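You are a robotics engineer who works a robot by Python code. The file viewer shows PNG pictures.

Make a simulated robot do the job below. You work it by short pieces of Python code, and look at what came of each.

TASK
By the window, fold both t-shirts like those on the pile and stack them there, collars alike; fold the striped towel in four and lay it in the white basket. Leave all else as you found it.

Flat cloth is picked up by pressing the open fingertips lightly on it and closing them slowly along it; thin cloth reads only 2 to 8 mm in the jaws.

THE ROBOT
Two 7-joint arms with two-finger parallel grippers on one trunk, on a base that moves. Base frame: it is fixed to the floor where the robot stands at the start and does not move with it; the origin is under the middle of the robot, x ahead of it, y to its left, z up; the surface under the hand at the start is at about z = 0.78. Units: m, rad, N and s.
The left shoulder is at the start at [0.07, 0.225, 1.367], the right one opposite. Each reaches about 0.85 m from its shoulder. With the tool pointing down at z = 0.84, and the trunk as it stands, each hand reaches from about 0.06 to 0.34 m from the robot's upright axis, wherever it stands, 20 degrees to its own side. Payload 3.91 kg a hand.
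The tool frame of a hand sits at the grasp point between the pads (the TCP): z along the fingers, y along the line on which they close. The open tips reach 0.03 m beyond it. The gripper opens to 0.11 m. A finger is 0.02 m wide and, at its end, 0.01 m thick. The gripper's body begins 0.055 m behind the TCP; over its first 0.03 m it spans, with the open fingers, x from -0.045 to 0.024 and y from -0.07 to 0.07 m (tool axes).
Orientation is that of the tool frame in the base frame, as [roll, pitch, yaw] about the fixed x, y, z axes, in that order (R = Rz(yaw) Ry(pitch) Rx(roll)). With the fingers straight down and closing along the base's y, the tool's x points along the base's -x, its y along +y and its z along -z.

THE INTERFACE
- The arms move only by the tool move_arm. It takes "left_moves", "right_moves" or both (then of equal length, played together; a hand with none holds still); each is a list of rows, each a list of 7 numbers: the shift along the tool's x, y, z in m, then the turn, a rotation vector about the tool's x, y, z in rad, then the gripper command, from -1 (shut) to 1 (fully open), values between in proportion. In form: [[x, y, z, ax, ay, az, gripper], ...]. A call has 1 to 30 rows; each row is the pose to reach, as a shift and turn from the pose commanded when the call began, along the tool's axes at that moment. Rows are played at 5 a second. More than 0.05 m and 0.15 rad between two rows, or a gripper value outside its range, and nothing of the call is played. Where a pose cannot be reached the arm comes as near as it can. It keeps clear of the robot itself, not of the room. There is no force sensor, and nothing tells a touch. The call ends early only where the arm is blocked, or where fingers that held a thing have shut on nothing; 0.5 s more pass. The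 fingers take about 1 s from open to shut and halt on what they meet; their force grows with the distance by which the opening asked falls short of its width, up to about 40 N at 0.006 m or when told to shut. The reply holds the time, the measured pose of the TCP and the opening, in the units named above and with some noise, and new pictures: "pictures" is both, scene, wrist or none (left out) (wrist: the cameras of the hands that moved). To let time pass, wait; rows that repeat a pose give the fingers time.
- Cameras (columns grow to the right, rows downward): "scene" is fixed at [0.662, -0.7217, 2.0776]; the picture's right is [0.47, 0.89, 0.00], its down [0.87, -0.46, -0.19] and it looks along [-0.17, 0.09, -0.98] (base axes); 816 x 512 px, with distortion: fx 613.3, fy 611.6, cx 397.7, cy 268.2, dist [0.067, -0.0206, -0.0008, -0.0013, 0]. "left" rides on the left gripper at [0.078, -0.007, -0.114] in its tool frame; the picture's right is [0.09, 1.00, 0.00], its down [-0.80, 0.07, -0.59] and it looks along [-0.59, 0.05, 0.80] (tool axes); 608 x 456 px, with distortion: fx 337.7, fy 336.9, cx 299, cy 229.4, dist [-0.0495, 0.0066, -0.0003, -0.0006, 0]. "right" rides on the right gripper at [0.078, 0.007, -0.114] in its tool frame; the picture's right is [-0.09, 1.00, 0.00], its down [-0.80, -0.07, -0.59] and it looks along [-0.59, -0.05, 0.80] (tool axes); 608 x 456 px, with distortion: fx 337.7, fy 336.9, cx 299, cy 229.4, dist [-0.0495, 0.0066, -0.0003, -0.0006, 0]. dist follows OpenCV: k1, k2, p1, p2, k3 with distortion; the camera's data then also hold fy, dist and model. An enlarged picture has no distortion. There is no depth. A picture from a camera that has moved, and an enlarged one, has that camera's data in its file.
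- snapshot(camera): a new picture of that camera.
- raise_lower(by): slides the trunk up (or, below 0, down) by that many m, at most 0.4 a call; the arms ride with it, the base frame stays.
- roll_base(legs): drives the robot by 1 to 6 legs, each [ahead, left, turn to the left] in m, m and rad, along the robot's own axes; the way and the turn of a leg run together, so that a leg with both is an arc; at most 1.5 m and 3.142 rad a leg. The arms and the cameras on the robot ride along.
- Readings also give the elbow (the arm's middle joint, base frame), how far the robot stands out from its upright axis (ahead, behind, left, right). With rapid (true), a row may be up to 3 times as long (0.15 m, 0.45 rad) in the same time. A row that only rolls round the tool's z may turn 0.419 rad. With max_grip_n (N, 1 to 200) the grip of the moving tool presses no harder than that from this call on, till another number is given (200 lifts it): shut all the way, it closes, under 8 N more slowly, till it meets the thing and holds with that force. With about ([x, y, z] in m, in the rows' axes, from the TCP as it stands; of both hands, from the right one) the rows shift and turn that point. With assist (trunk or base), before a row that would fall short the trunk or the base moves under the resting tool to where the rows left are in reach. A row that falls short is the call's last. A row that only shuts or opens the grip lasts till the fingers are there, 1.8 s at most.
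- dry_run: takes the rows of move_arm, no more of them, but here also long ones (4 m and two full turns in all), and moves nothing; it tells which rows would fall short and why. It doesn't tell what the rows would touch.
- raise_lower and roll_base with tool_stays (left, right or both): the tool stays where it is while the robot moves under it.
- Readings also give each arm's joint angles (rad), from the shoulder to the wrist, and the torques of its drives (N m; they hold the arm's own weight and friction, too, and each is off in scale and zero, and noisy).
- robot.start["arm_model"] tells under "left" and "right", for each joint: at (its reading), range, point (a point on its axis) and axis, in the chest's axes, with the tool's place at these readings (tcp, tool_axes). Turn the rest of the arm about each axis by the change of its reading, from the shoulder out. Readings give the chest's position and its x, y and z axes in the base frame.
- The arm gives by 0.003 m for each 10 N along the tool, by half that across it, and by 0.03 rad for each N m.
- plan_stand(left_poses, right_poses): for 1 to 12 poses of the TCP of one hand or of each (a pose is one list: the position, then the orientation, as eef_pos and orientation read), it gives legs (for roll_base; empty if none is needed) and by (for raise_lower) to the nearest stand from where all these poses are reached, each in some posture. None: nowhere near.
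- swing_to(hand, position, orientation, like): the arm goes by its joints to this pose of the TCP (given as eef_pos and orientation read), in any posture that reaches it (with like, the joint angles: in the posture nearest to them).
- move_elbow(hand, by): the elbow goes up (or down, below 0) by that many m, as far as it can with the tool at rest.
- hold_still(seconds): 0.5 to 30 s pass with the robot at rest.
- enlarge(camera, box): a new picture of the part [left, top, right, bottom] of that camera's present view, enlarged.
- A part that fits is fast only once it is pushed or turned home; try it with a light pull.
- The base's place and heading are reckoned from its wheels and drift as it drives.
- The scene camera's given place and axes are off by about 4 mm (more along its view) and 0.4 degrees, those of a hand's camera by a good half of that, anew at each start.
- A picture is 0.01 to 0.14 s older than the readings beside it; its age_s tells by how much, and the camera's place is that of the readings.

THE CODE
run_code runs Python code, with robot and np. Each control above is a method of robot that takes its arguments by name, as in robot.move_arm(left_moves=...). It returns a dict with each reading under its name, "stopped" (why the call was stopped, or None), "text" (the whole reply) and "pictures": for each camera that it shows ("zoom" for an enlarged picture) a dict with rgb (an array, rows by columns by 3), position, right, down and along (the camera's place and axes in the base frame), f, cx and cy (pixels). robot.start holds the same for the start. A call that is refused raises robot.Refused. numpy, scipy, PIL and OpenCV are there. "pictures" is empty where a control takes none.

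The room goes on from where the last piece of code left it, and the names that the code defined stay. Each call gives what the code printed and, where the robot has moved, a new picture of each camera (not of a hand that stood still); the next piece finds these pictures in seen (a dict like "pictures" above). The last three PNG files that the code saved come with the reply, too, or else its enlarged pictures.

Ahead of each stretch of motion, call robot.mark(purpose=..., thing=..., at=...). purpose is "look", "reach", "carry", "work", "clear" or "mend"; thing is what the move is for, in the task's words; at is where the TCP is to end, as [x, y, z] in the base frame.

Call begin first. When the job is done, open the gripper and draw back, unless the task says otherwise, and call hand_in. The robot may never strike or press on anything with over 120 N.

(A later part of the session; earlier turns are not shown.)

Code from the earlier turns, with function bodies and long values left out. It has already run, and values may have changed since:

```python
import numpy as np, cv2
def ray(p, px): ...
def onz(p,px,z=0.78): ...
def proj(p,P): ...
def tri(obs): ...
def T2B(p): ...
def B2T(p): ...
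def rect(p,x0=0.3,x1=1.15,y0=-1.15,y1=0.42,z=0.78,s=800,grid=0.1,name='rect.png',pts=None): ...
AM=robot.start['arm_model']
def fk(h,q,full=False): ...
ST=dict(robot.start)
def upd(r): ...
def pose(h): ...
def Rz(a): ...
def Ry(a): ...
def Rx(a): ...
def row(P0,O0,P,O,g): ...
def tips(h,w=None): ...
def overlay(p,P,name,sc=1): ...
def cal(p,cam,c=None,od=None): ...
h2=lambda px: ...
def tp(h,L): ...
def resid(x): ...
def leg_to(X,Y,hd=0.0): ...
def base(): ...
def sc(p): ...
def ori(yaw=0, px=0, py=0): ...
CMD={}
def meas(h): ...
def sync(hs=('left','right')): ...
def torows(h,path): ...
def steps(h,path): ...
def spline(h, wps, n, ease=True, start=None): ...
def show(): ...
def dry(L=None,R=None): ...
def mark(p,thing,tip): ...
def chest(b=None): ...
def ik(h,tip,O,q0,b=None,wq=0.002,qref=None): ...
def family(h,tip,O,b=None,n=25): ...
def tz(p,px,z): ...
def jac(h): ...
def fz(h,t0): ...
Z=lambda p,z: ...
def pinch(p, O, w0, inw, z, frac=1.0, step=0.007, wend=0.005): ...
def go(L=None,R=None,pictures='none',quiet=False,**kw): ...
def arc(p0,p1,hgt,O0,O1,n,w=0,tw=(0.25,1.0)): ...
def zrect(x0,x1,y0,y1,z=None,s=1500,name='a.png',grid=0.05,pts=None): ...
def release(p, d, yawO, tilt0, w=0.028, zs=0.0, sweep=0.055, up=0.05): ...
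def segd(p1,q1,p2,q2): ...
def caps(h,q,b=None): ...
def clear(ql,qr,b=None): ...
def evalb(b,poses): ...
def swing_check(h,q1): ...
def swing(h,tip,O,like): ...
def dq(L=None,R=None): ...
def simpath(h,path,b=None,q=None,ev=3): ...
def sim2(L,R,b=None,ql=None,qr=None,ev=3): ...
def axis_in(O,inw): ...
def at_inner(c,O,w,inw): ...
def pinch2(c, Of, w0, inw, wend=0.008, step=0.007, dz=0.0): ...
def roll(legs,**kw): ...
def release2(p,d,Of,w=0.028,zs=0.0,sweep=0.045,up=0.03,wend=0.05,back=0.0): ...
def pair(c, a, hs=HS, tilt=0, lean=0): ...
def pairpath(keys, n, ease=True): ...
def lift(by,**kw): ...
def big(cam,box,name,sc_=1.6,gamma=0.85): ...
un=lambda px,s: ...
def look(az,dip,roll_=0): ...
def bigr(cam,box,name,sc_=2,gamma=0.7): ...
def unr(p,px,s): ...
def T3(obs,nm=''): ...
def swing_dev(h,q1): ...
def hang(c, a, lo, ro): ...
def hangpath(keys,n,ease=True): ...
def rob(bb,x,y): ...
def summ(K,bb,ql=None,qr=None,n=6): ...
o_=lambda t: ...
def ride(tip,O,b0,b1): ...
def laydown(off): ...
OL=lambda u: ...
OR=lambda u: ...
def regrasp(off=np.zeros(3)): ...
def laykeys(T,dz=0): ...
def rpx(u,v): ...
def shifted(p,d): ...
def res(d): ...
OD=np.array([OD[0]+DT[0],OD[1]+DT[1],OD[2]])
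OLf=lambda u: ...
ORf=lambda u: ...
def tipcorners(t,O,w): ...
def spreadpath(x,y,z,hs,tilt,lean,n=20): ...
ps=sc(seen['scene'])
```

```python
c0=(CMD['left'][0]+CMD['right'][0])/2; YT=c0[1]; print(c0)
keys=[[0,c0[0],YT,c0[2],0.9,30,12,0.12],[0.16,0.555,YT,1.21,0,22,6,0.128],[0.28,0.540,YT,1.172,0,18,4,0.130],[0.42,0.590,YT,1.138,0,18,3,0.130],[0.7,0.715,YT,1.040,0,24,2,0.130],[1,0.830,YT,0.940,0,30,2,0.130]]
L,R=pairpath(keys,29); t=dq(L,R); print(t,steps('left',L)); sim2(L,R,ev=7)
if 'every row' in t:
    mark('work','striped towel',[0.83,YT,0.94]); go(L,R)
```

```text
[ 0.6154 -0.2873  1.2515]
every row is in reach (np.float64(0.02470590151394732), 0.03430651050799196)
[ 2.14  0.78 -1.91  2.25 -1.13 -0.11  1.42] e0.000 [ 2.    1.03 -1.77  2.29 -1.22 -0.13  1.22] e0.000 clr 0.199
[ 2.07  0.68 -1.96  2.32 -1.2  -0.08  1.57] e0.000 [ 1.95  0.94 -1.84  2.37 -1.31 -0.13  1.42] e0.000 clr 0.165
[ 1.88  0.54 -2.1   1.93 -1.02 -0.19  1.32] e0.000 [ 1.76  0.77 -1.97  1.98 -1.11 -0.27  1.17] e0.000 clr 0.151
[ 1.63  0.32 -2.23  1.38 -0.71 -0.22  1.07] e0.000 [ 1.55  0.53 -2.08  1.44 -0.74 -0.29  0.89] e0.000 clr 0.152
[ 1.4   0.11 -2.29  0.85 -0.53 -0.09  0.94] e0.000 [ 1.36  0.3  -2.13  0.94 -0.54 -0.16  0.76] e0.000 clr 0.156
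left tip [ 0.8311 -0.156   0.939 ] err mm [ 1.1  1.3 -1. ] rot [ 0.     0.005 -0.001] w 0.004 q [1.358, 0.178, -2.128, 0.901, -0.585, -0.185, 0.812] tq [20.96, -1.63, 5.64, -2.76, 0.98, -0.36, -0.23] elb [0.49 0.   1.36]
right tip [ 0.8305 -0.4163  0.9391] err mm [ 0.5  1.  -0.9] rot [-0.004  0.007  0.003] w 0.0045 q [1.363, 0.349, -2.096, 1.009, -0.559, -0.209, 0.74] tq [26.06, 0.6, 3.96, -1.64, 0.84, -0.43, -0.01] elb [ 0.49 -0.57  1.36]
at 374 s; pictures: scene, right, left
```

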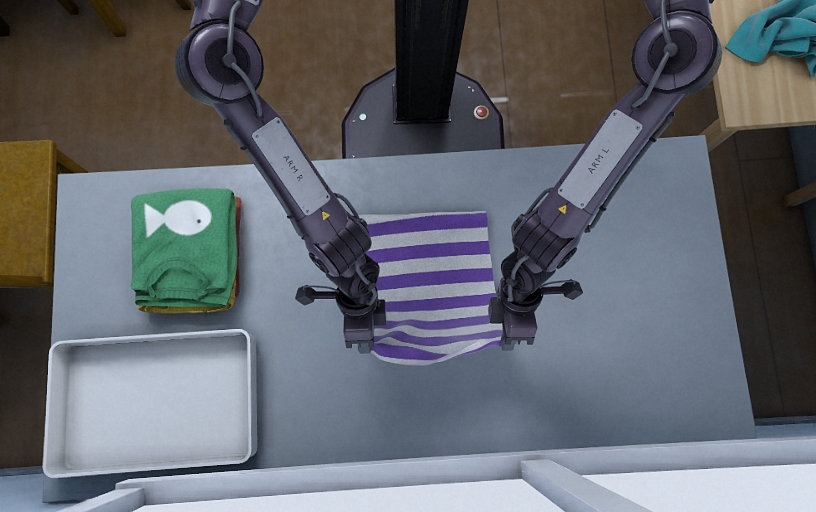

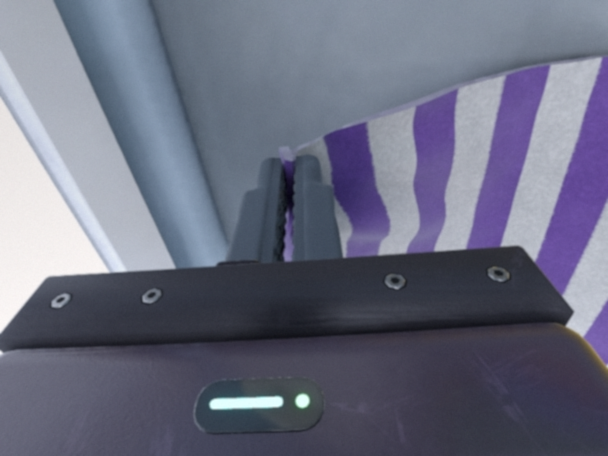

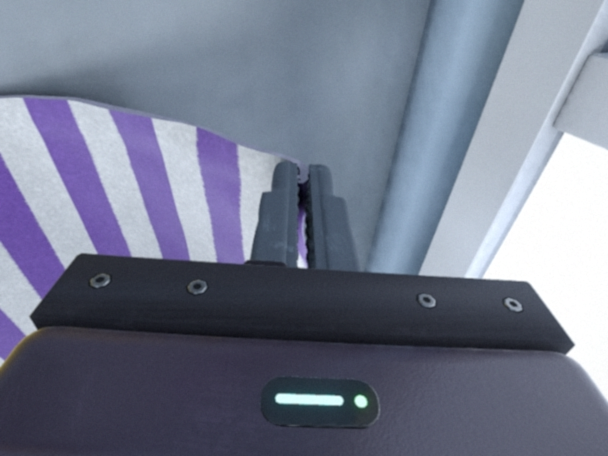

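```python
pl=cal(seen['left'],'left'); pr=cal(seen['right'],'right')
for px in [(22,97),(68,100),(107,108),(152,118)]: print('L',px,tz(pl,px,0.7835).round(4))
for px in [(603,57),(550,65),(507,75),(458,89)]: print('R',px,tz(pr,px,0.7835).round(4))
p=zrect(0.50,0.90,-0.48,-0.08,s=2400,z=0.7835,grid=0.02)
```

```text
L (22, 97) [[ 0.7132 -0.1544  0.7835]]
L (68, 100) [[ 0.7382 -0.1588  0.7835]]
L (107, 108) [[ 0.7607 -0.1668  0.7835]]
L (152, 118) [[ 0.7899 -0.1776  0.7835]]
R (603, 57) [[ 0.7026 -0.4398  0.7835]]
R (550, 65) [[ 0.7283 -0.4336  0.7835]]
R (507, 75) [[ 0.7512 -0.4259  0.7835]]
R (458, 89) [[ 0.7804 -0.4142  0.7835]]
at 374 s; pictures: a.png
```

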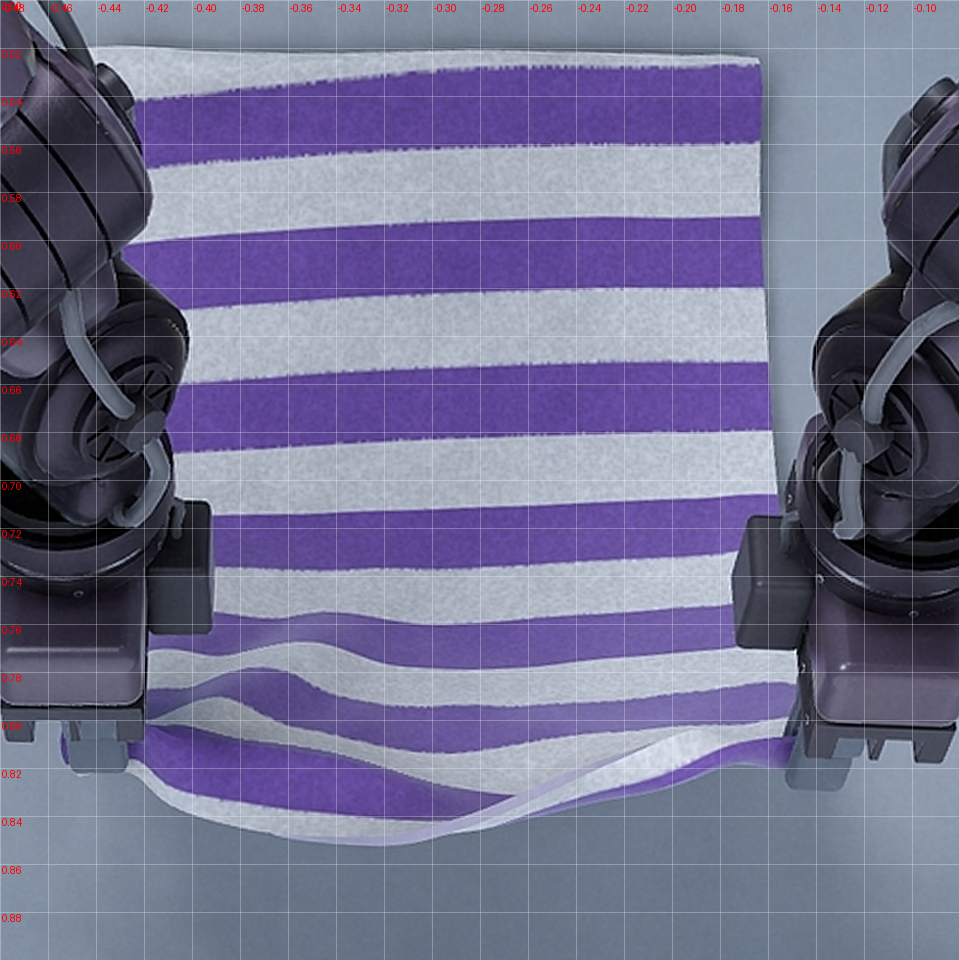

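```python
mark('mend','striped towel',[0.915,YT,0.94])
b=base(); r=roll([leg_to(b[0]+0.085,b[1],b[2])])
p=zrect(0.50,0.98,-0.48,-0.08,s=2000,z=0.7835,grid=0.02)
```

```text
stopped None base [ 0.2215 -0.2627  0.8232  1.4306]
left tip [ 0.9159 -0.1559  0.9376] err mm [0. 0. 0.] rot [0. 0. 0.] w 0.004 q [1.356, 0.18, -2.128, 0.904, -0.579, -0.192, 0.812] tq [21.71, -0.7, 6.0, -2.46, 0.74, -0.47, -0.11] elb [0.58 0.   1.36]
right tip [ 0.9158 -0.4151  0.9376] err mm [0. 0. 0.] rot [0. 0. 0.] w 0.0045 q [1.361, 0.347, -2.096, 1.004, -0.557, -0.209, 0.738] tq [26.06, 0.82, 4.05, -1.91, 0.69, -0.45, 0.03] elb [ 0.58 -0.57  1.36]
at 376 s; pictures: scene, right, left, a.png
```

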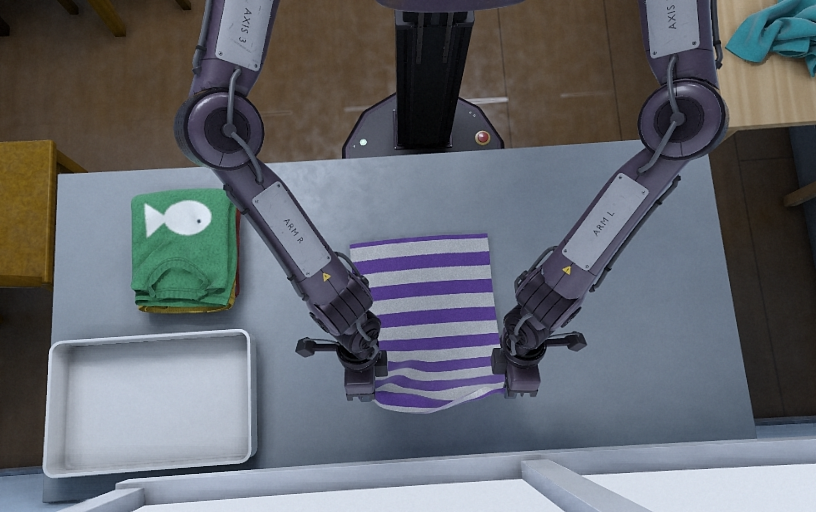

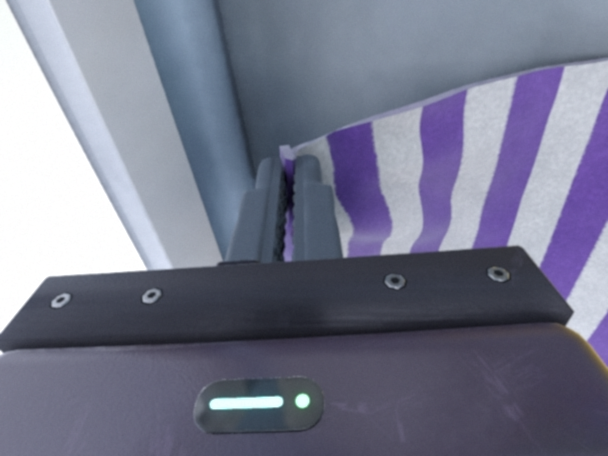

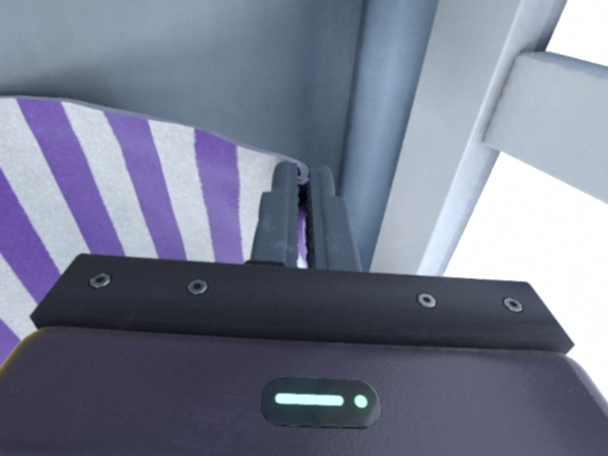

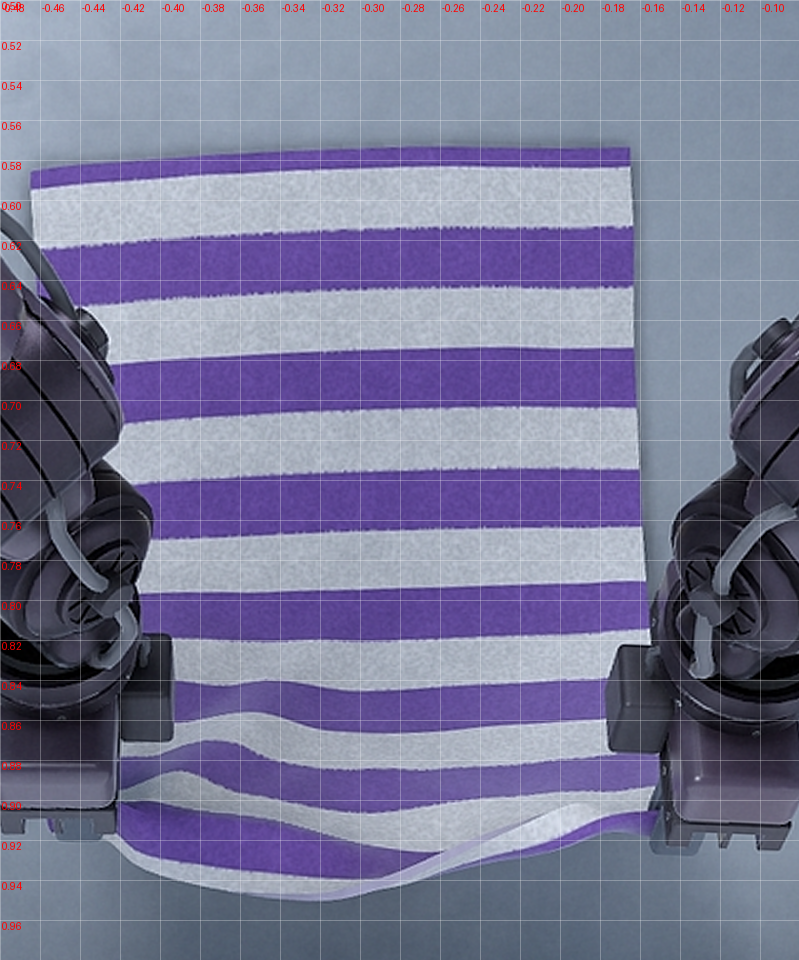

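```python
c0=(CMD['left'][0]+CMD['right'][0])/2; print(c0)
keys=[[0,c0[0],c0[1],c0[2],0,30,2,0.130],[0.35,0.835,-0.290,0.935,0,28,2,0.134],[0.7,0.745,-0.296,0.905,0,28,1,0.136],[1,0.672,-0.300,0.860,0,28,0,0.137]]
L,R=pairpath(keys,15); t=dq(L,R); print(t,steps('left',L))
if 'every row' in t:
    mark('work','striped towel',[0.62,-0.30,0.80]); go(L,R)
```

```text
[ 0.9159 -0.2855  0.9376]
every row is in reach (np.float64(0.022946257691013976), 0.007874720824715159)
left tip [ 0.6705 -0.1631  0.8612] err mm [-1.5 -0.1  1.2] rot [ 0.003 -0.002 -0.002] w 0.004 q [1.206, 0.41, -2.217, 1.614, -0.504, -0.803, 0.991] tq [14.66, -0.81, 6.32, 1.62, 0.33, -0.56, -0.14] elb [0.54 0.07 1.32]
right tip [ 0.6702 -0.4368  0.8614] err mm [-1.8  0.2  1.4] rot [0.002 0.    0.001] w 0.0045 q [1.159, 0.712, -2.187, 1.712, -0.3, -0.778, 0.691] tq [16.68, 1.63, 3.55, 3.16, 0.65, -0.29, -0.05] elb [ 0.51 -0.67  1.33]
at 380 s; pictures: scene, right, left
```

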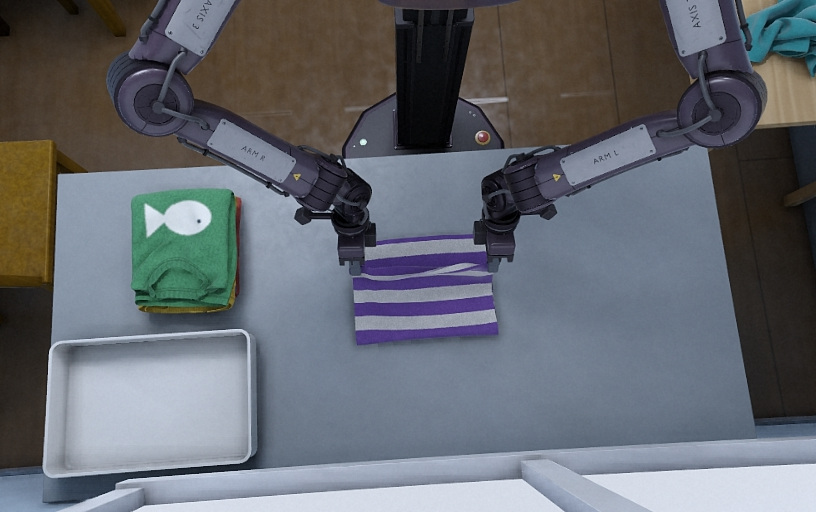

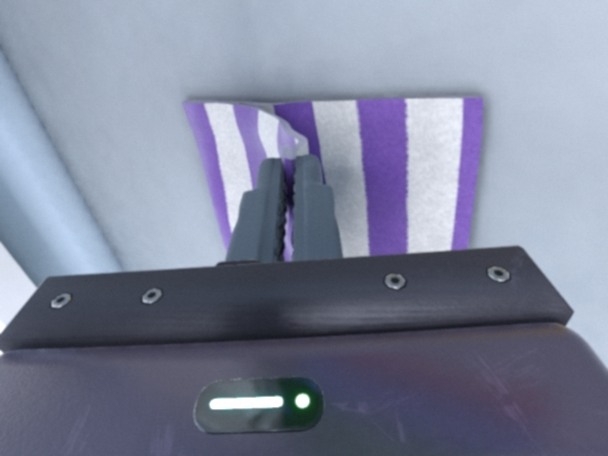

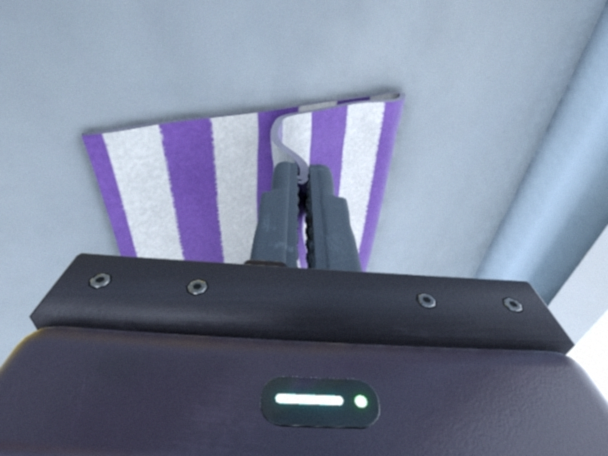

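```python
pl=cal(seen['left'],'left'); pr=cal(seen['right'],'right')
cl=tz(pl,(82,136),0.7835)[0]; cr=tz(pr,(483,98),0.7835)[0]; print('corners',cl.round(4),cr.round(4))
print('fold',tz(pl,(403,97),0.789).round(4),tz(pr,(184,103),0.789).round(4))
print('edge',tz(pl,(258,113),0.7835).round(4),tz(pr,(313,102),0.7835).round(4))
sl=np.array([0.5738,-0.165]); sr=np.array([0.586,-0.4645])
print('offset',cl[:2]-sl,cr[:2]-sr)
big('left',[200,70,420,235],'a.png',1.2); big('right',[170,70,390,235],'b.png',1.2)
p=zrect(0.54,0.86,-0.50,-0.12,s=2500,z=0.787,grid=0.02,name='c.png')
```

```text
corners [ 0.581  -0.16    0.7835] [ 0.5967 -0.4544  0.7835]
fold [[ 0.7969 -0.1497  0.789 ]] [[ 0.804  -0.4417  0.789 ]]
edge [[ 0.6803 -0.156   0.7835]] [[ 0.6947 -0.4462  0.7835]]
offset [0.0072 0.005 ] [0.0107 0.0101]
at 381 s; pictures: a.png, b.png, c.png
```

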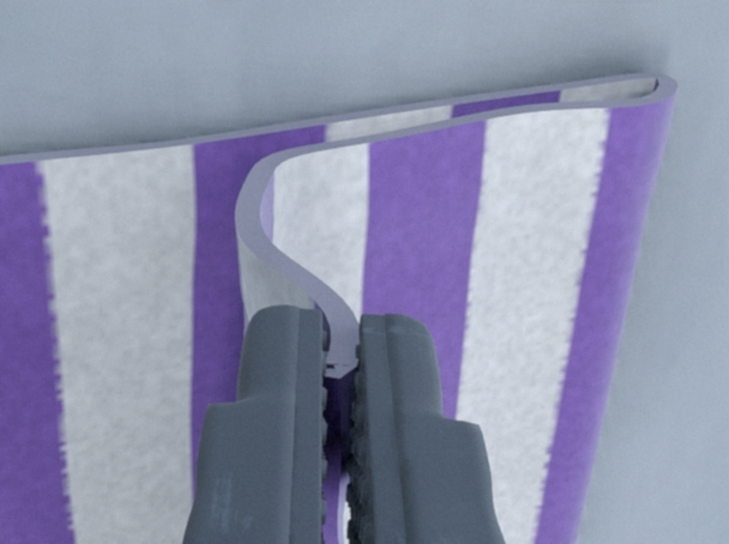

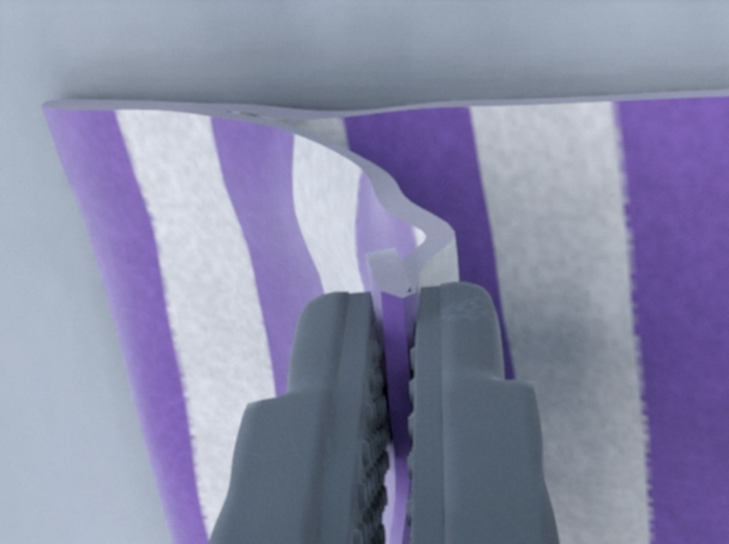

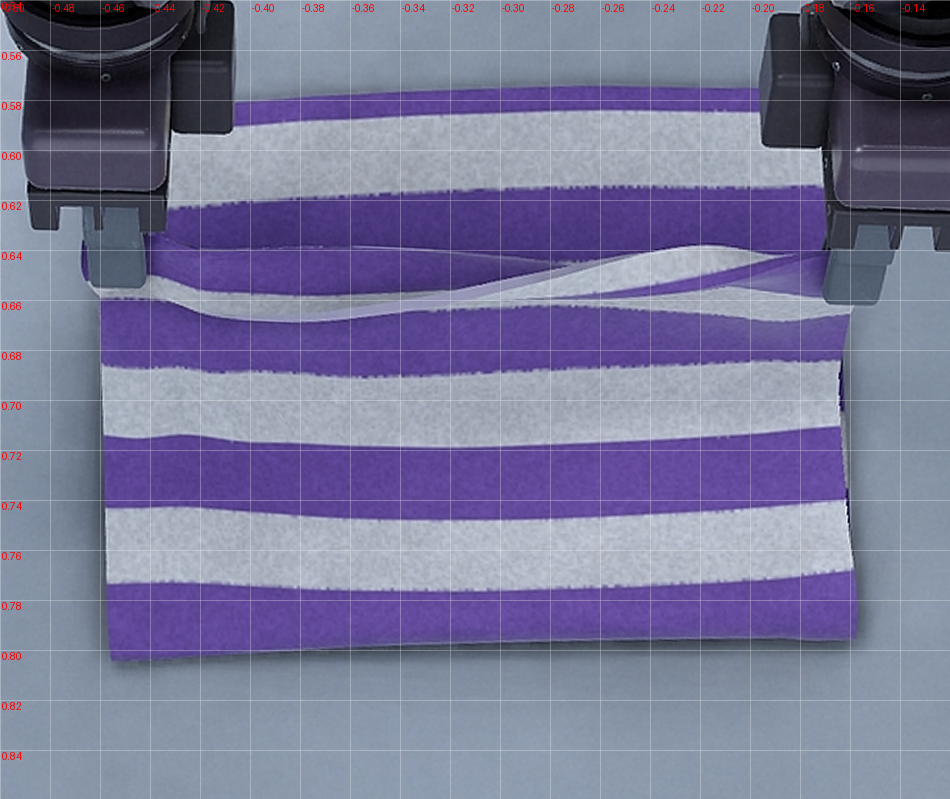

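```python
OD=np.array([OD[0]+0.008,OD[1]+0.0075,OD[2]+0.012])
L=spline('left',[(0.55,[0.635,-0.166,0.828],ori(-90+2,px=32),0),(1,[0.624,-0.1675,0.803],ori(-90+2,px=35),0)],6)
R=spline('right',[(0.55,[0.648,-0.4375,0.828],ori(90+2,px=32),0),(1,[0.640,-0.438,0.803],ori(90+2,px=35),0)],6)
L2=release2(L[-1][0],[-1,0],lambda k: ori(-88,px=35*k),w=0.032,zs=0.002,sweep=0.035,up=0.045,wend=0.045)
R2=release2(R[-1][0],[-1,0],lambda k: ori(92,px=35*k),w=0.032,zs=0.002,sweep=0.035,up=0.045,wend=0.045)
t=dq(L+L2,R+R2); print(t,steps('left',L+L2))
if 'every row' in t:
    go(L,R,quiet=True); mark('clear','striped towel',L2[-1][0]); go(L2,R2)
```

```text
every row is in reach (np.float64(0.022114757516192712), 0.12217304763960311)
left tip [ 0.5752 -0.167   0.8514] err mm [-1.8  0.5  1.4] rot [ 0.003 -0.001 -0.001] w 0.045 q [0.991, 0.478, -1.813, 1.567, -1.033, -0.511, 1.031] tq [13.24, -0.78, 6.46, 2.77, -0.02, -0.07, -0.14] elb [0.51 0.09 1.28]
right tip [ 0.5924 -0.4389  0.8508] err mm [-0.6 -0.9  0.8] rot [0.002 0.004 0.   ] w 0.0445 q [0.956, 0.731, -1.749, 1.62, -0.97, -0.471, 0.763] tq [15.41, 1.48, 3.97, 3.26, 0.04, 0.08, -0.07] elb [ 0.49 -0.67  1.29]
at 385 s; pictures: scene, right, left
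```

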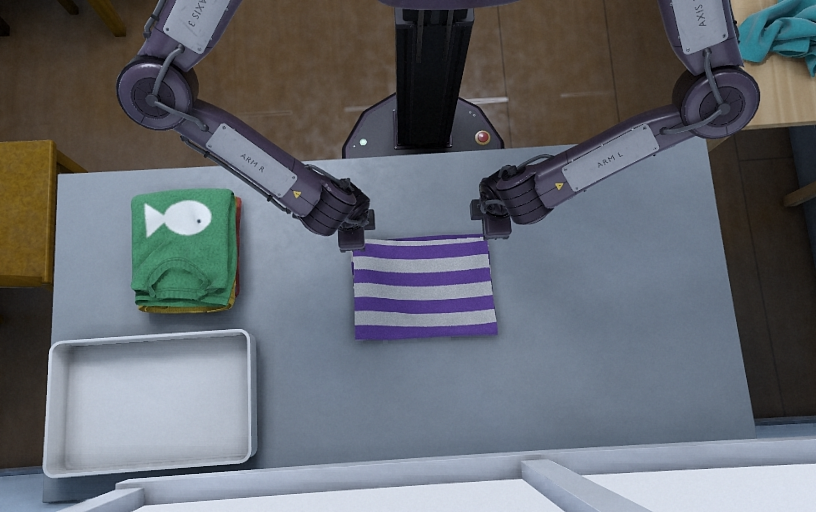

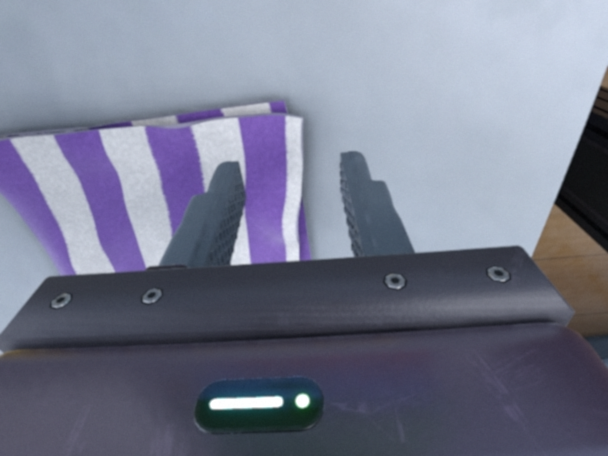

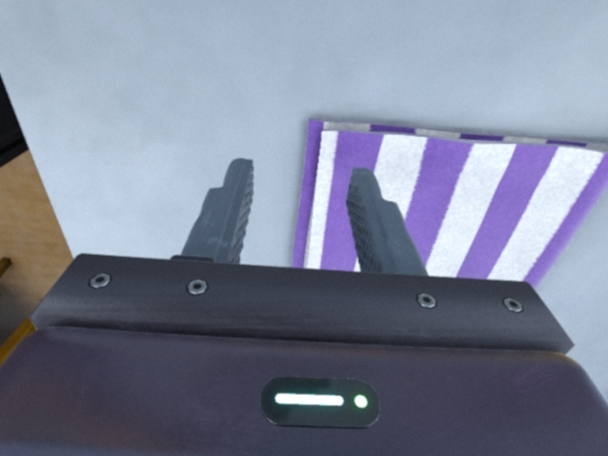

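```python
pl=cal(seen['left'],'left'); pr=cal(seen['right'],'right')
for n_,px,z in [('bottom near',(309,119),0.783),('top near',(321,131),0.787),('top mid',(475,142),0.787),('bottom mid',(503,137),0.783),('top far',(604,153),0.788)]: print('L',n_,tz(pl,px,z).round(4))
for n_,px,z in [('bottom near',(286,101),0.783),('top near',(302,118),0.787),('top mid',(145,126),0.787),('top far',(10,139),0.788)]: print('R',n_,tz(pr,px,z).round(4))
p=zrect(0.54,0.86,-0.50,-0.12,s=2500,z=0.787,grid=0.02,name='c.png')
print(np.array(AM['left']['range']).T)
```

```text
L bottom near [[ 0.5796 -0.1589  0.783 ]]
L top near [[ 0.5879 -0.1641  0.787 ]]
L top mid [[ 0.6882 -0.158   0.787 ]]
L bottom mid [[ 0.7079 -0.1534  0.783 ]]
L top far [[ 0.7799 -0.1523  0.788 ]]
R bottom near [[ 0.5943 -0.4539  0.783 ]]
R top near [[ 0.5851 -0.4443  0.787 ]]
R top mid [[ 0.6827 -0.4455  0.787 ]]
R top far [[ 0.7729 -0.4441  0.788 ]]
[[-1.1519 -0.4014 -2.5656  0.0349 -1.4661 -2.0071 -3.002 ]
 [ 2.9671  2.5656  2.5656  2.5133  1.4661  2.0071  3.002 ]]
at 385 s; pictures: c.png
```

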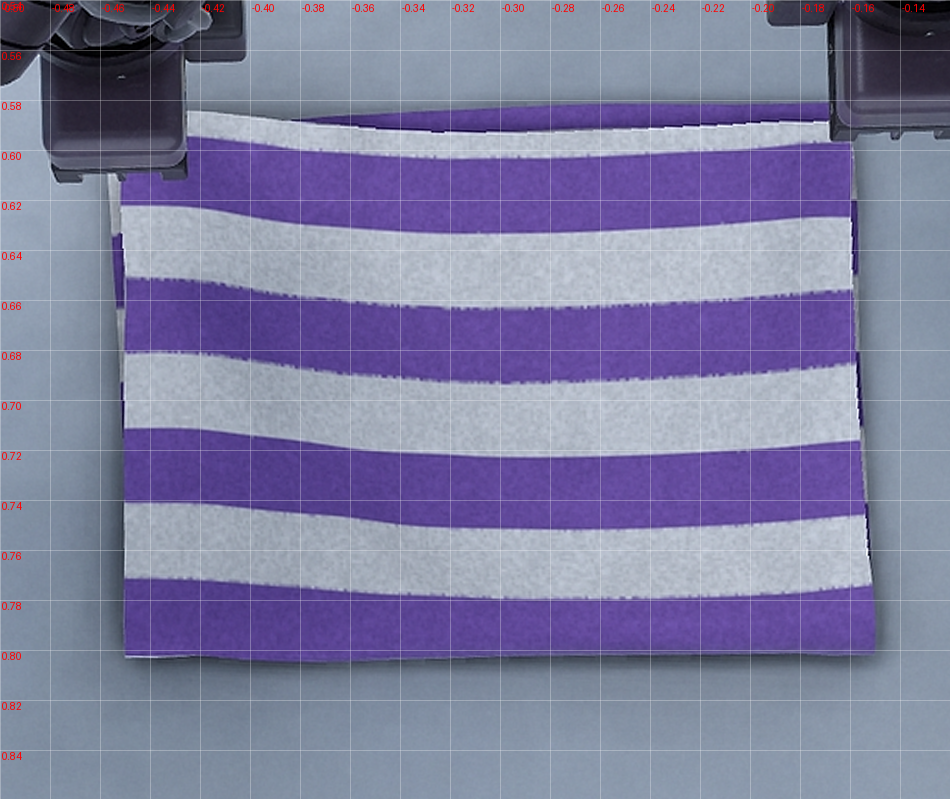

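```python
b0=base(); b1=np.array([0.312,-0.33,21,1.32])
l0=list(ride(*CMD['left'][:2],b0,np.r_[b1[:3],b0[3]]))+[0.045]; r0=list(ride(*CMD['right'][:2],b0,np.r_[b1[:3],b0[3]]))+[0.045]
print(l0[0],r0[0]); W=0.048
def appr(l0=None,r0=None):
    L=spline('left',[(1,[0.607,-0.180,0.838],ori(1,px=1,py=-6),W)],14,start=l0)
    R=spline('right',[(0.5,[0.768,-0.275,0.86],ori(147,py=-3),W),(1,[0.776,-0.174,0.838],ori(181,px=1,py=-6),W)],14,start=r0); return L,R
L,R=appr(l0,r0)
ql,qr=sim2(L,R,b1,ev=3)
print('pinch');ql,qr=sim2([(np.array([0.607,-0.18,0.782]),ori(1,px=1,py=-6),0),(np.array([0.607,-0.2,0.784]),ori(1,px=1,py=-9),0),(np.array([0.607,-0.255,0.865]),ori(1,px=1,py=6),0)],[(np.array([0.776,-0.174,0.782]),ori(181,px=1,py=-6),0),(np.array([0.776,-0.194,0.784]),ori(181,px=1,py=-9),0),(np.array([0.776,-0.25,0.865]),ori(181,px=1,py=6),0)],b1,ql,qr,ev=1)
b2=b1+[0,-0.14,0,0]
print('lay');sim2([(np.array([0.61,-0.41,0.81]),ori(1,px=1,py=16),0),(np.array([0.61,-0.46,0.84]),ori(1,px=1),0),(np.array([0.61,-0.40,0.79]),ori(1,px=1,py=17),0)],[(np.array([0.778,-0.41,0.81]),ori(181,px=1,py=25),0),(np.array([0.778,-0.46,0.84]),ori(181,px=1),0),(np.array([0.778,-0.40,0.79]),ori(181,px=1,py=20),0)],b2,ql,qr,ev=1)
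```

```text
[ 0.6127 -0.118   0.85  ] [ 0.721  -0.3664  0.85  ]
[ 1.16  0.55 -1.7   1.84 -1.32 -0.43  1.33] e0.000 [ 1.15  0.8  -1.66  1.86 -1.27 -0.39  0.94] e0.000 clr 0.138
[ 1.12  0.54 -1.67  1.83 -1.32 -0.43  1.57] e0.000 [ 1.21  0.66 -1.67  1.72 -1.31 -0.33  0.72] e0.000 clr 0.111
[ 1.07  0.52 -1.63  1.82 -1.33 -0.45  1.86] e0.000 [ 1.27  0.47 -1.71  1.53 -1.33 -0.27  0.43] e0.000 clr 0.083
[ 1.02  0.51 -1.6   1.82 -1.32 -0.48  2.16] e0.000 [ 1.3   0.26 -1.76  1.32 -1.33 -0.2   0.14] e0.000 clr 0.066
[ 0.98  0.5  -1.57  1.82 -1.31 -0.51  2.39] e0.000 [ 1.31  0.08 -1.83  1.1  -1.3  -0.14 -0.12] e0.000 clr 0.056
[ 0.97  0.49 -1.56  1.82 -1.31 -0.52  2.44] e0.000 [ 1.31  0.03 -1.85  1.04 -1.29 -0.12 -0.18] e0.000 clr 0.053
pinch
[ 0.91  0.47 -1.63  1.68 -1.14 -0.55  2.29] e0.000 [ 1.21 -0.05 -1.92  0.85 -1.19 -0.11 -0.26] e0.000 clr 0.056
[ 0.89  0.46 -1.62  1.68 -1.11 -0.53  2.28] e0.000 [ 1.21 -0.03 -1.93  0.88 -1.23 -0.12 -0.25] e0.000 clr 0.057
[ 1.23  0.02 -1.82  1.7  -1.47 -0.41  2.95] e0.000 [ 1.34  0.53 -1.8   1.6  -1.12 -0.21 -0.19] e0.000 clr 0.056
lay
[ 1.16 -0.25 -2.    1.37 -1.47 -0.41  2.96] e0.000 [ 1.15  0.8  -1.85  1.66 -0.59 -0.15 -0.52] e0.000 clr 0.060
[ 1.19 -0.1  -1.87  1.56 -1.31 -0.39  2.89] e0.000 [ 1.34  0.62 -1.9   1.64 -1.12 -0.23 -0.22] e0.000 clr 0.057
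[ 1.13 -0.24 -2.03  1.32 -1.43 -0.43  2.92] e0.000 [ 1.18  0.68 -1.9   1.57 -0.64 -0.18 -0.46] e0.000 clr 0.053
at 385 s; pictures: none, as the robot has not moved
```

```python
mark('reach','striped towel',[0.776,-0.174,0.838])
roll([leg_to(0.314,-0.33,22)])
lift(1.32-base()[3],tool_stays='both')
L,R=appr(); t=dq(L,R); print(t,steps('left',L),steps('right',R))
if 'every row' in t: go(L,R)
```

```text
stopped None base [ 0.3097 -0.3274 21.5069  1.4304]
left tip [ 0.6097 -0.1146  0.851 ] err mm [0. 0. 0.] rot [0. 0. 0.] w 0.045 q [0.99, 0.476, -1.813, 1.566, -1.033, -0.511, 1.031] tq [13.39, -0.27, 6.4, 3.04, -0.1, -0.15, -0.11] elb [0.46 0.1  1.27]
right tip [ 0.7217 -0.3617  0.8504] err mm [0. 0. 0.] rot [0. 0. 0.] w 0.0445 q [0.955, 0.731, -1.749, 1.623, -0.967, -0.48, 0.764] tq [15.62, 2.02, 3.82, 3.8, 0.06, -0.08, 0.01] elb [ 0.71 -0.61  1.29]
stopped None base [ 0.3097 -0.3275 21.5069  1.3198]
every row is in reach (np.float64(0.005561112992940336), 0.10442230459293682) (np.float64(0.017125479965870945), 0.10485273711479415)
left tip [ 0.6076 -0.1796  0.837 ] err mm [ 0.6  0.4 -1. ] rot [-0.002 -0.     0.002] w 0.048 q [1.051, 0.473, -1.655, 1.834, -1.258, -0.482, 2.484] tq [12.81, -1.92, 7.19, 2.98, 0.14, 0.02, -0.1] elb [0.47 0.1  1.18]
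right tip [ 0.7751 -0.175   0.8374] err mm [-0.9 -1.  -0.6] rot [-0.004 -0.    -0.003] w 0.0475 q [1.354, 0.059, -1.916, 1.126, -1.26, -0.079, -0.105] tq [22.9, -0.73, 4.22, -0.13, -0.19, 0.0, -0.04] elb [ 0.73 -0.4   1.25]
at 394 s; pictures: scene, right, left
```

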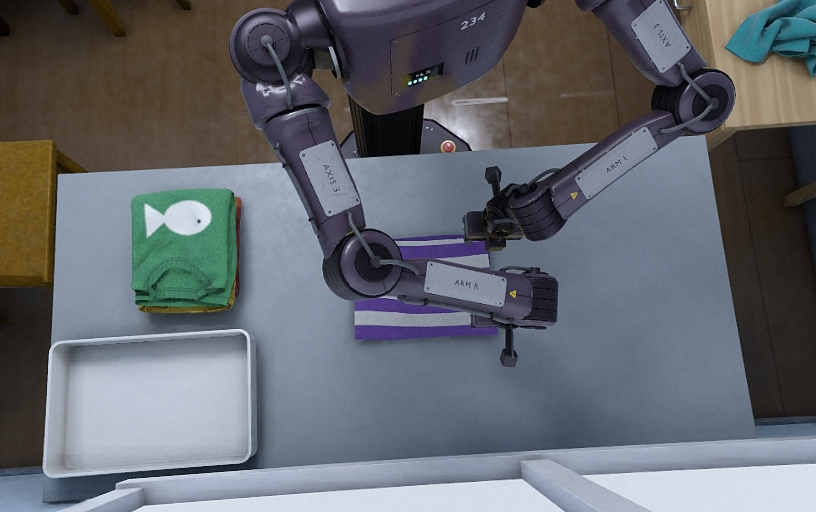

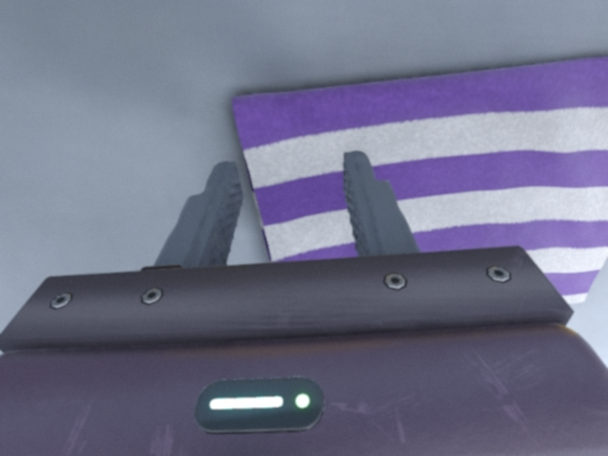

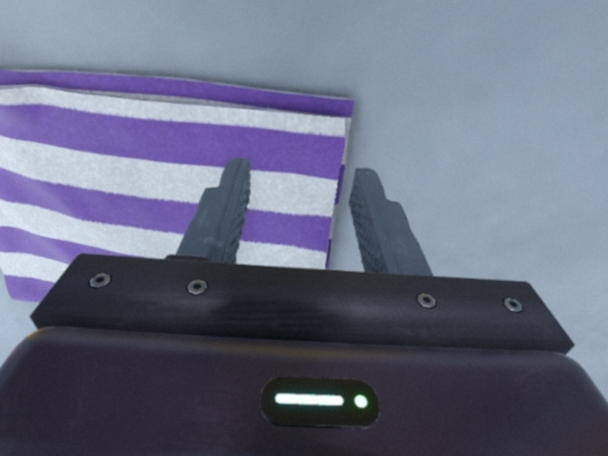

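```python
pl=cal(seen['left'],'left'); pr=cal(seen['right'],'right')
for n_,px,z in [('bottom corner',(354,101),0.783),('top corner',(346,118),0.787),('bottom edge',(346,165),0.783),('top edge',(338,180),0.787),('far -Y corner',(10,298),0.79)]: print('L',n_,tz(pl,px,z).round(4))
for n_,px,z in [('fold corner',(233,97),0.787),('edge',(244,150),0.79),('edge',(254,189),0.788),('edge',(263,226),0.787),('fold',(600,57),0.787),('near -Y',(585,301),0.787)]: print('R',n_,tz(pr,px,z).round(4))
```

```text
L bottom corner [[ 0.582  -0.1583  0.783 ]]
L top corner [[ 0.5908 -0.1611  0.787 ]]
L bottom edge [[ 0.6213 -0.1552  0.783 ]]
L top edge [[ 0.6304 -0.1585  0.787 ]]
L far -Y corner [[ 0.8135 -0.4556  0.79  ]]
R fold corner [[ 0.7998 -0.1507  0.787 ]]
R edge [[ 0.7702 -0.1519  0.79  ]]
R edge [[ 0.7428 -0.1536  0.788 ]]
R edge [[ 0.713  -0.1552  0.787 ]]
R fold [[ 0.8032 -0.3676  0.787 ]]
R near -Y [[ 0.572  -0.4623  0.787 ]]
at 394 s; pictures: none, as the robot has not moved
```

```python
inw=[0,-1]; W=0.048
OL=lambda u: ori(1.5,px=1,py=-6-4*u); OR=lambda u: ori(181.5,px=0,py=-6-4*u)
cL=np.array([0.610,-0.201,0.7845]); cR=np.array([0.778,-0.196,0.7845])
tL=at_inner(cL,OL(0),W,inw); tR=at_inner(cR,OR(0),W,inw)
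L=spline('left',[(0.6,tL+[0,0,0.016],OL(0),W),(1,tL,OL(0),W)],7)+pinch2(cL,OL,W,inw,wend=0.008,dz=-0.001)
R=spline('right',[(0.6,tR+[0,0,0.016],OR(0),W),(1,tR,OR(0),W)],7)+pinch2(cR,OR,W,inw,wend=0.008,dz=-0.001)
t=dq(L,R); print(t,tL,tR,L[-1][0],R[-1][0])
if 'every row' in t: go(L,R)
```

```text
every row is in reach [ 0.6094 -0.1771  0.782 ] [ 0.7774 -0.1721  0.782 ] [ 0.6099 -0.1971  0.7828] [ 0.7779 -0.1921  0.7828]
left tip [ 0.6106 -0.1974  0.7874] err mm [ 0.7 -0.3  4.6] rot [-0.007 -0.006  0.001] w 0.0095 q [0.962, 0.454, -1.7, 1.691, -1.052, -0.469, 2.3] tq [8.96, -1.14, 4.22, 1.13, 0.3, 0.13, -0.18] elb [0.46 0.09 1.16]
right tip [ 0.7764 -0.1929  0.7866] err mm [-1.5 -0.8  3.8] rot [-0.007 -0.003 -0.   ] w 0.0085 q [1.25, -0.04, -1.997, 0.888, -1.23, -0.044, -0.216] tq [16.94, -0.94, 2.08, -1.0, 0.76, -0.19, -0.11] elb [ 0.71 -0.38  1.22]
at 398 s; pictures: scene, right, left
```

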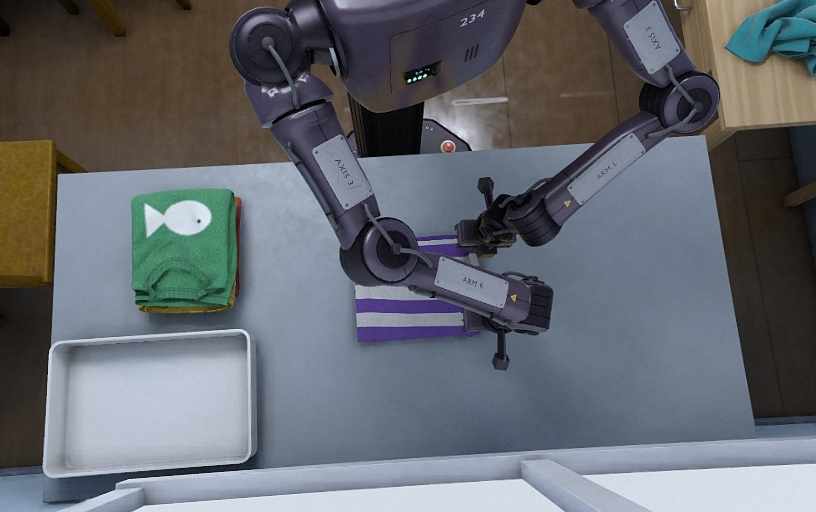

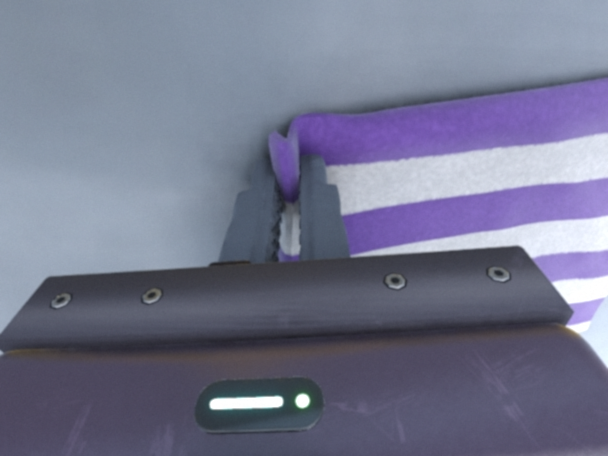

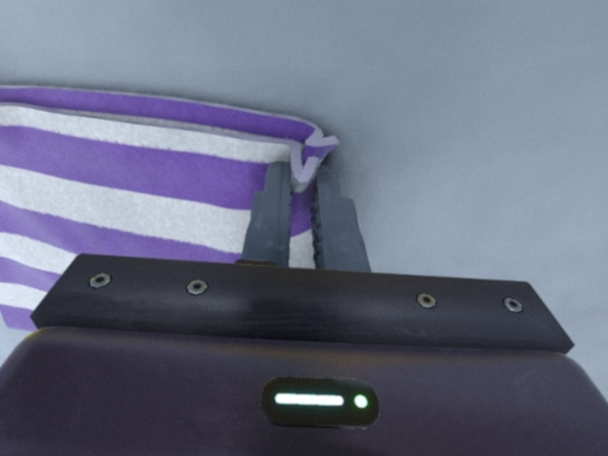

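```python
mark('work','striped towel',[0.778,-0.41,0.812])
L=spline('left',[(0.5,[0.610,-0.206,0.825],ori(1.5,px=1,py=-3),0),(1,[0.610,-0.238,0.853],ori(1.5,px=1,py=7),0)],7)
R=spline('right',[(0.5,[0.778,-0.201,0.825],ori(181.5,py=-3),0),(1,[0.778,-0.233,0.853],ori(181.5,py=7),0)],7)
t=dq(L,R); print(t)
if 'every row' in t:
    go(L,R,quiet=True); print(ST['left_grip_width'],ST['right_grip_width'])
    if min(ST['left_grip_width'],ST['right_grip_width'])>0.006:
        b=base(); roll([leg_to(b[0]+0.001,b[1]-0.128,b[2])])
```

```text
every row is in reach
0.008 0.0075
stopped None base [ 0.3155 -0.4526 21.5069  1.3194]
left tip [ 0.6107 -0.3656  0.8519] err mm [0. 0. 0.] rot [0. 0. 0.] w 0.008 q [1.229, 0.033, -1.854, 1.695, -1.44, -0.429, 2.927] tq [13.09, -2.57, 7.29, 2.24, -0.37, 0.02, -0.17] elb [ 0.56 -0.13  1.21]
right tip [ 0.7777 -0.3612  0.8517] err mm [0. 0. 0.] rot [0. 0. 0.] w 0.0075 q [1.381, 0.494, -1.895, 1.581, -1.037, -0.159, -0.159] tq [20.86, 0.06, 5.41, 0.62, 0.28, -0.09, 0.02] elb [ 0.76 -0.66  1.26]
at 403 s; pictures: scene, right, left
```

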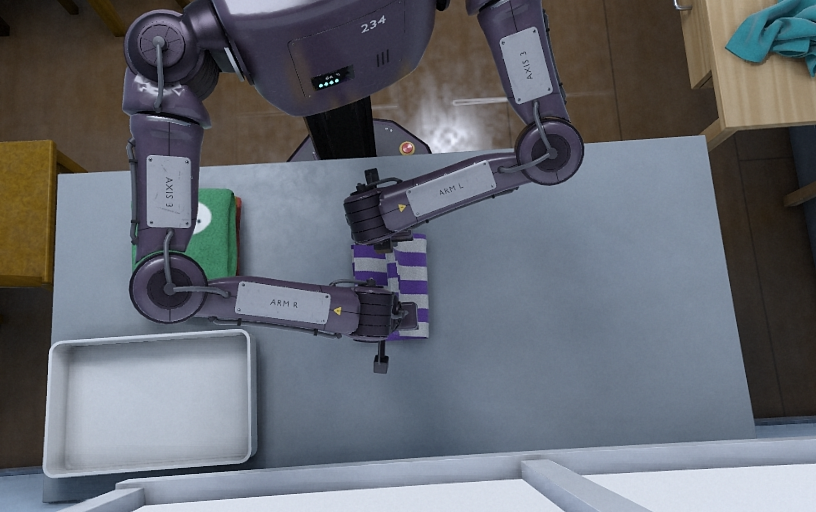

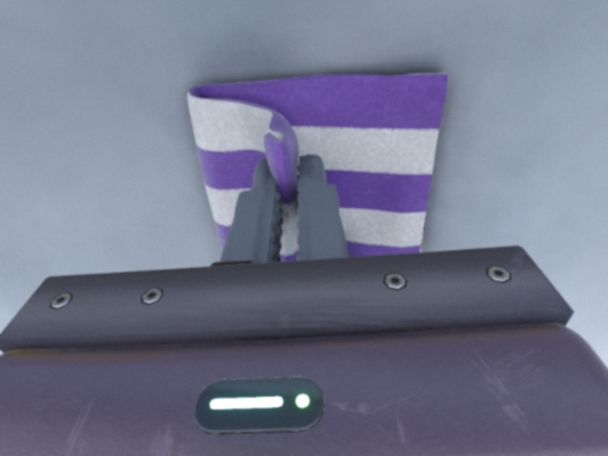

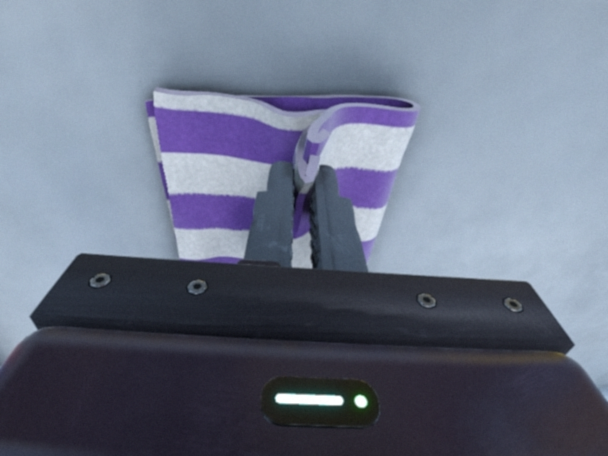

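```python
pl=cal(seen['left'],'left'); pr=cal(seen['right'],'right')
for n_,px,z in [('top corner',(153,92),0.789),('bottom corner',(146,102),0.783),('top edge',(161,153),0.787),('fold',(420,106),0.795),('near edge',(280,95),0.783)]: print('L',n_,tz(pl,px,z).round(4))
for n_,px,z in [('far corner',(448,74),0.787),('edge',(439,129),0.789),('edge',(432,175),0.787),('fold',(187,95),0.795),('far edge',(330,75),0.787)]: print('R',n_,tz(pr,px,z).round(4))
big('left',[260,80,440,215],'a.png',1.2); big('right',[170,70,350,205],'b.png',1.2)
```

```text
L top corner [[ 0.5934 -0.4429  0.789 ]]
L bottom corner [[ 0.6013 -0.4491  0.783 ]]
L top edge [[ 0.6315 -0.4434  0.787 ]]
L fold [[ 0.5867 -0.2877  0.795 ]]
L near edge [[ 0.5914 -0.3715  0.783 ]]
R far corner [[ 0.8045 -0.4416  0.787 ]]
R edge [[ 0.7741 -0.4414  0.789 ]]
R edge [[ 0.7423 -0.4428  0.787 ]]
R fold [[ 0.8001 -0.2932  0.795 ]]
R far edge [[ 0.8059 -0.377   0.787 ]]
at 403 s; pictures: a.png, b.png
```

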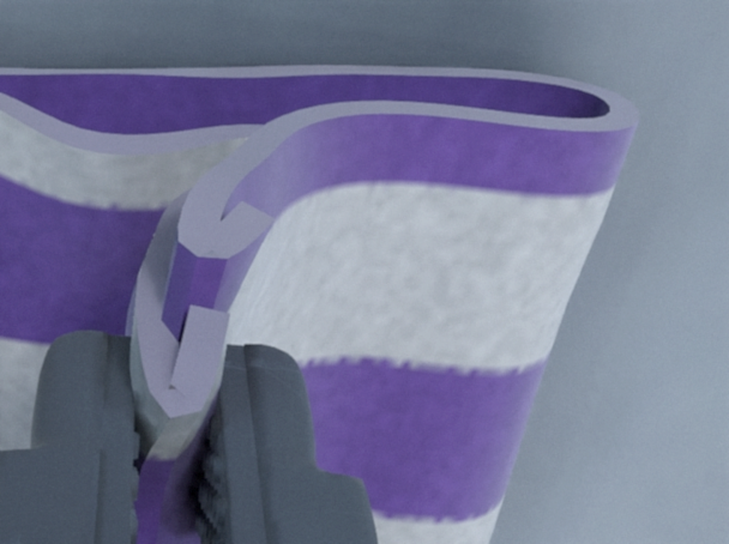

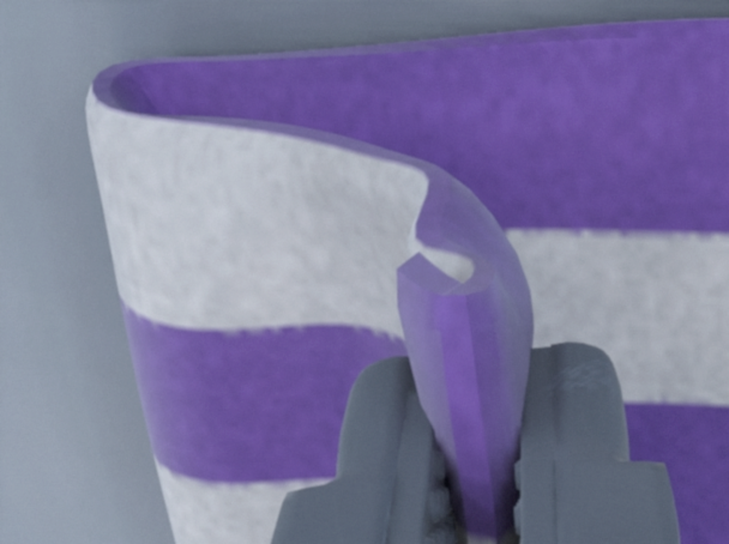

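```python
L=spline('left',[(0.55,[0.614,-0.390,0.832],ori(0.5,px=1,py=13),0),(1,[0.615,-0.398,0.810],ori(0.5,px=1,py=15),0)],6)
R=spline('right',[(0.55,[0.781,-0.388,0.832],ori(180.5,py=20),0),(1,[0.782,-0.396,0.810],ori(180.5,py=27),0)],6)
L2=release2(L[-1][0],[0,-1],lambda k: ori(0.5,px=1,py=15*k),w=0.034,zs=0.001,sweep=0.036,up=0.035,wend=0.06,back=0.01)
R2=release2(R[-1][0],[0,-1],lambda k: ori(180.5,py=27*k),w=0.034,zs=0.001,sweep=0.036,up=0.035,wend=0.06,back=0.01)
t=dq(L+L2,R+R2); print(t,steps('left',L+L2))
if 'every row' in t:
    go(L,R,quiet=True); mark('clear','striped towel',R2[-1][0]); go(L2,R2)
```

```text
every row is in reach (np.float64(0.021072790512886557), 0.0523598775598299)
left tip [ 0.6153 -0.4342  0.8467] err mm [0.3 1.8 0.7] rot [0.002 0.003 0.001] w 0.0597 q [1.278, -0.106, -1.922, 1.613, -1.262, -0.323, 2.923] tq [13.28, -3.65, 8.1, 1.05, -0.11, 0.03, -0.12] elb [ 0.58 -0.16  1.23]
right tip [ 0.7819 -0.4334  0.8459] err mm [-0.1  0.6 -0.1] rot [ 0.002  0.    -0.004] w 0.0605 q [1.382, 0.609, -1.915, 1.649, -1.127, -0.192, -0.171] tq [19.52, 0.87, 4.69, 1.57, 0.07, -0.06, -0.06] elb [ 0.75 -0.69  1.26]
at 408 s; pictures: scene, right, left
```

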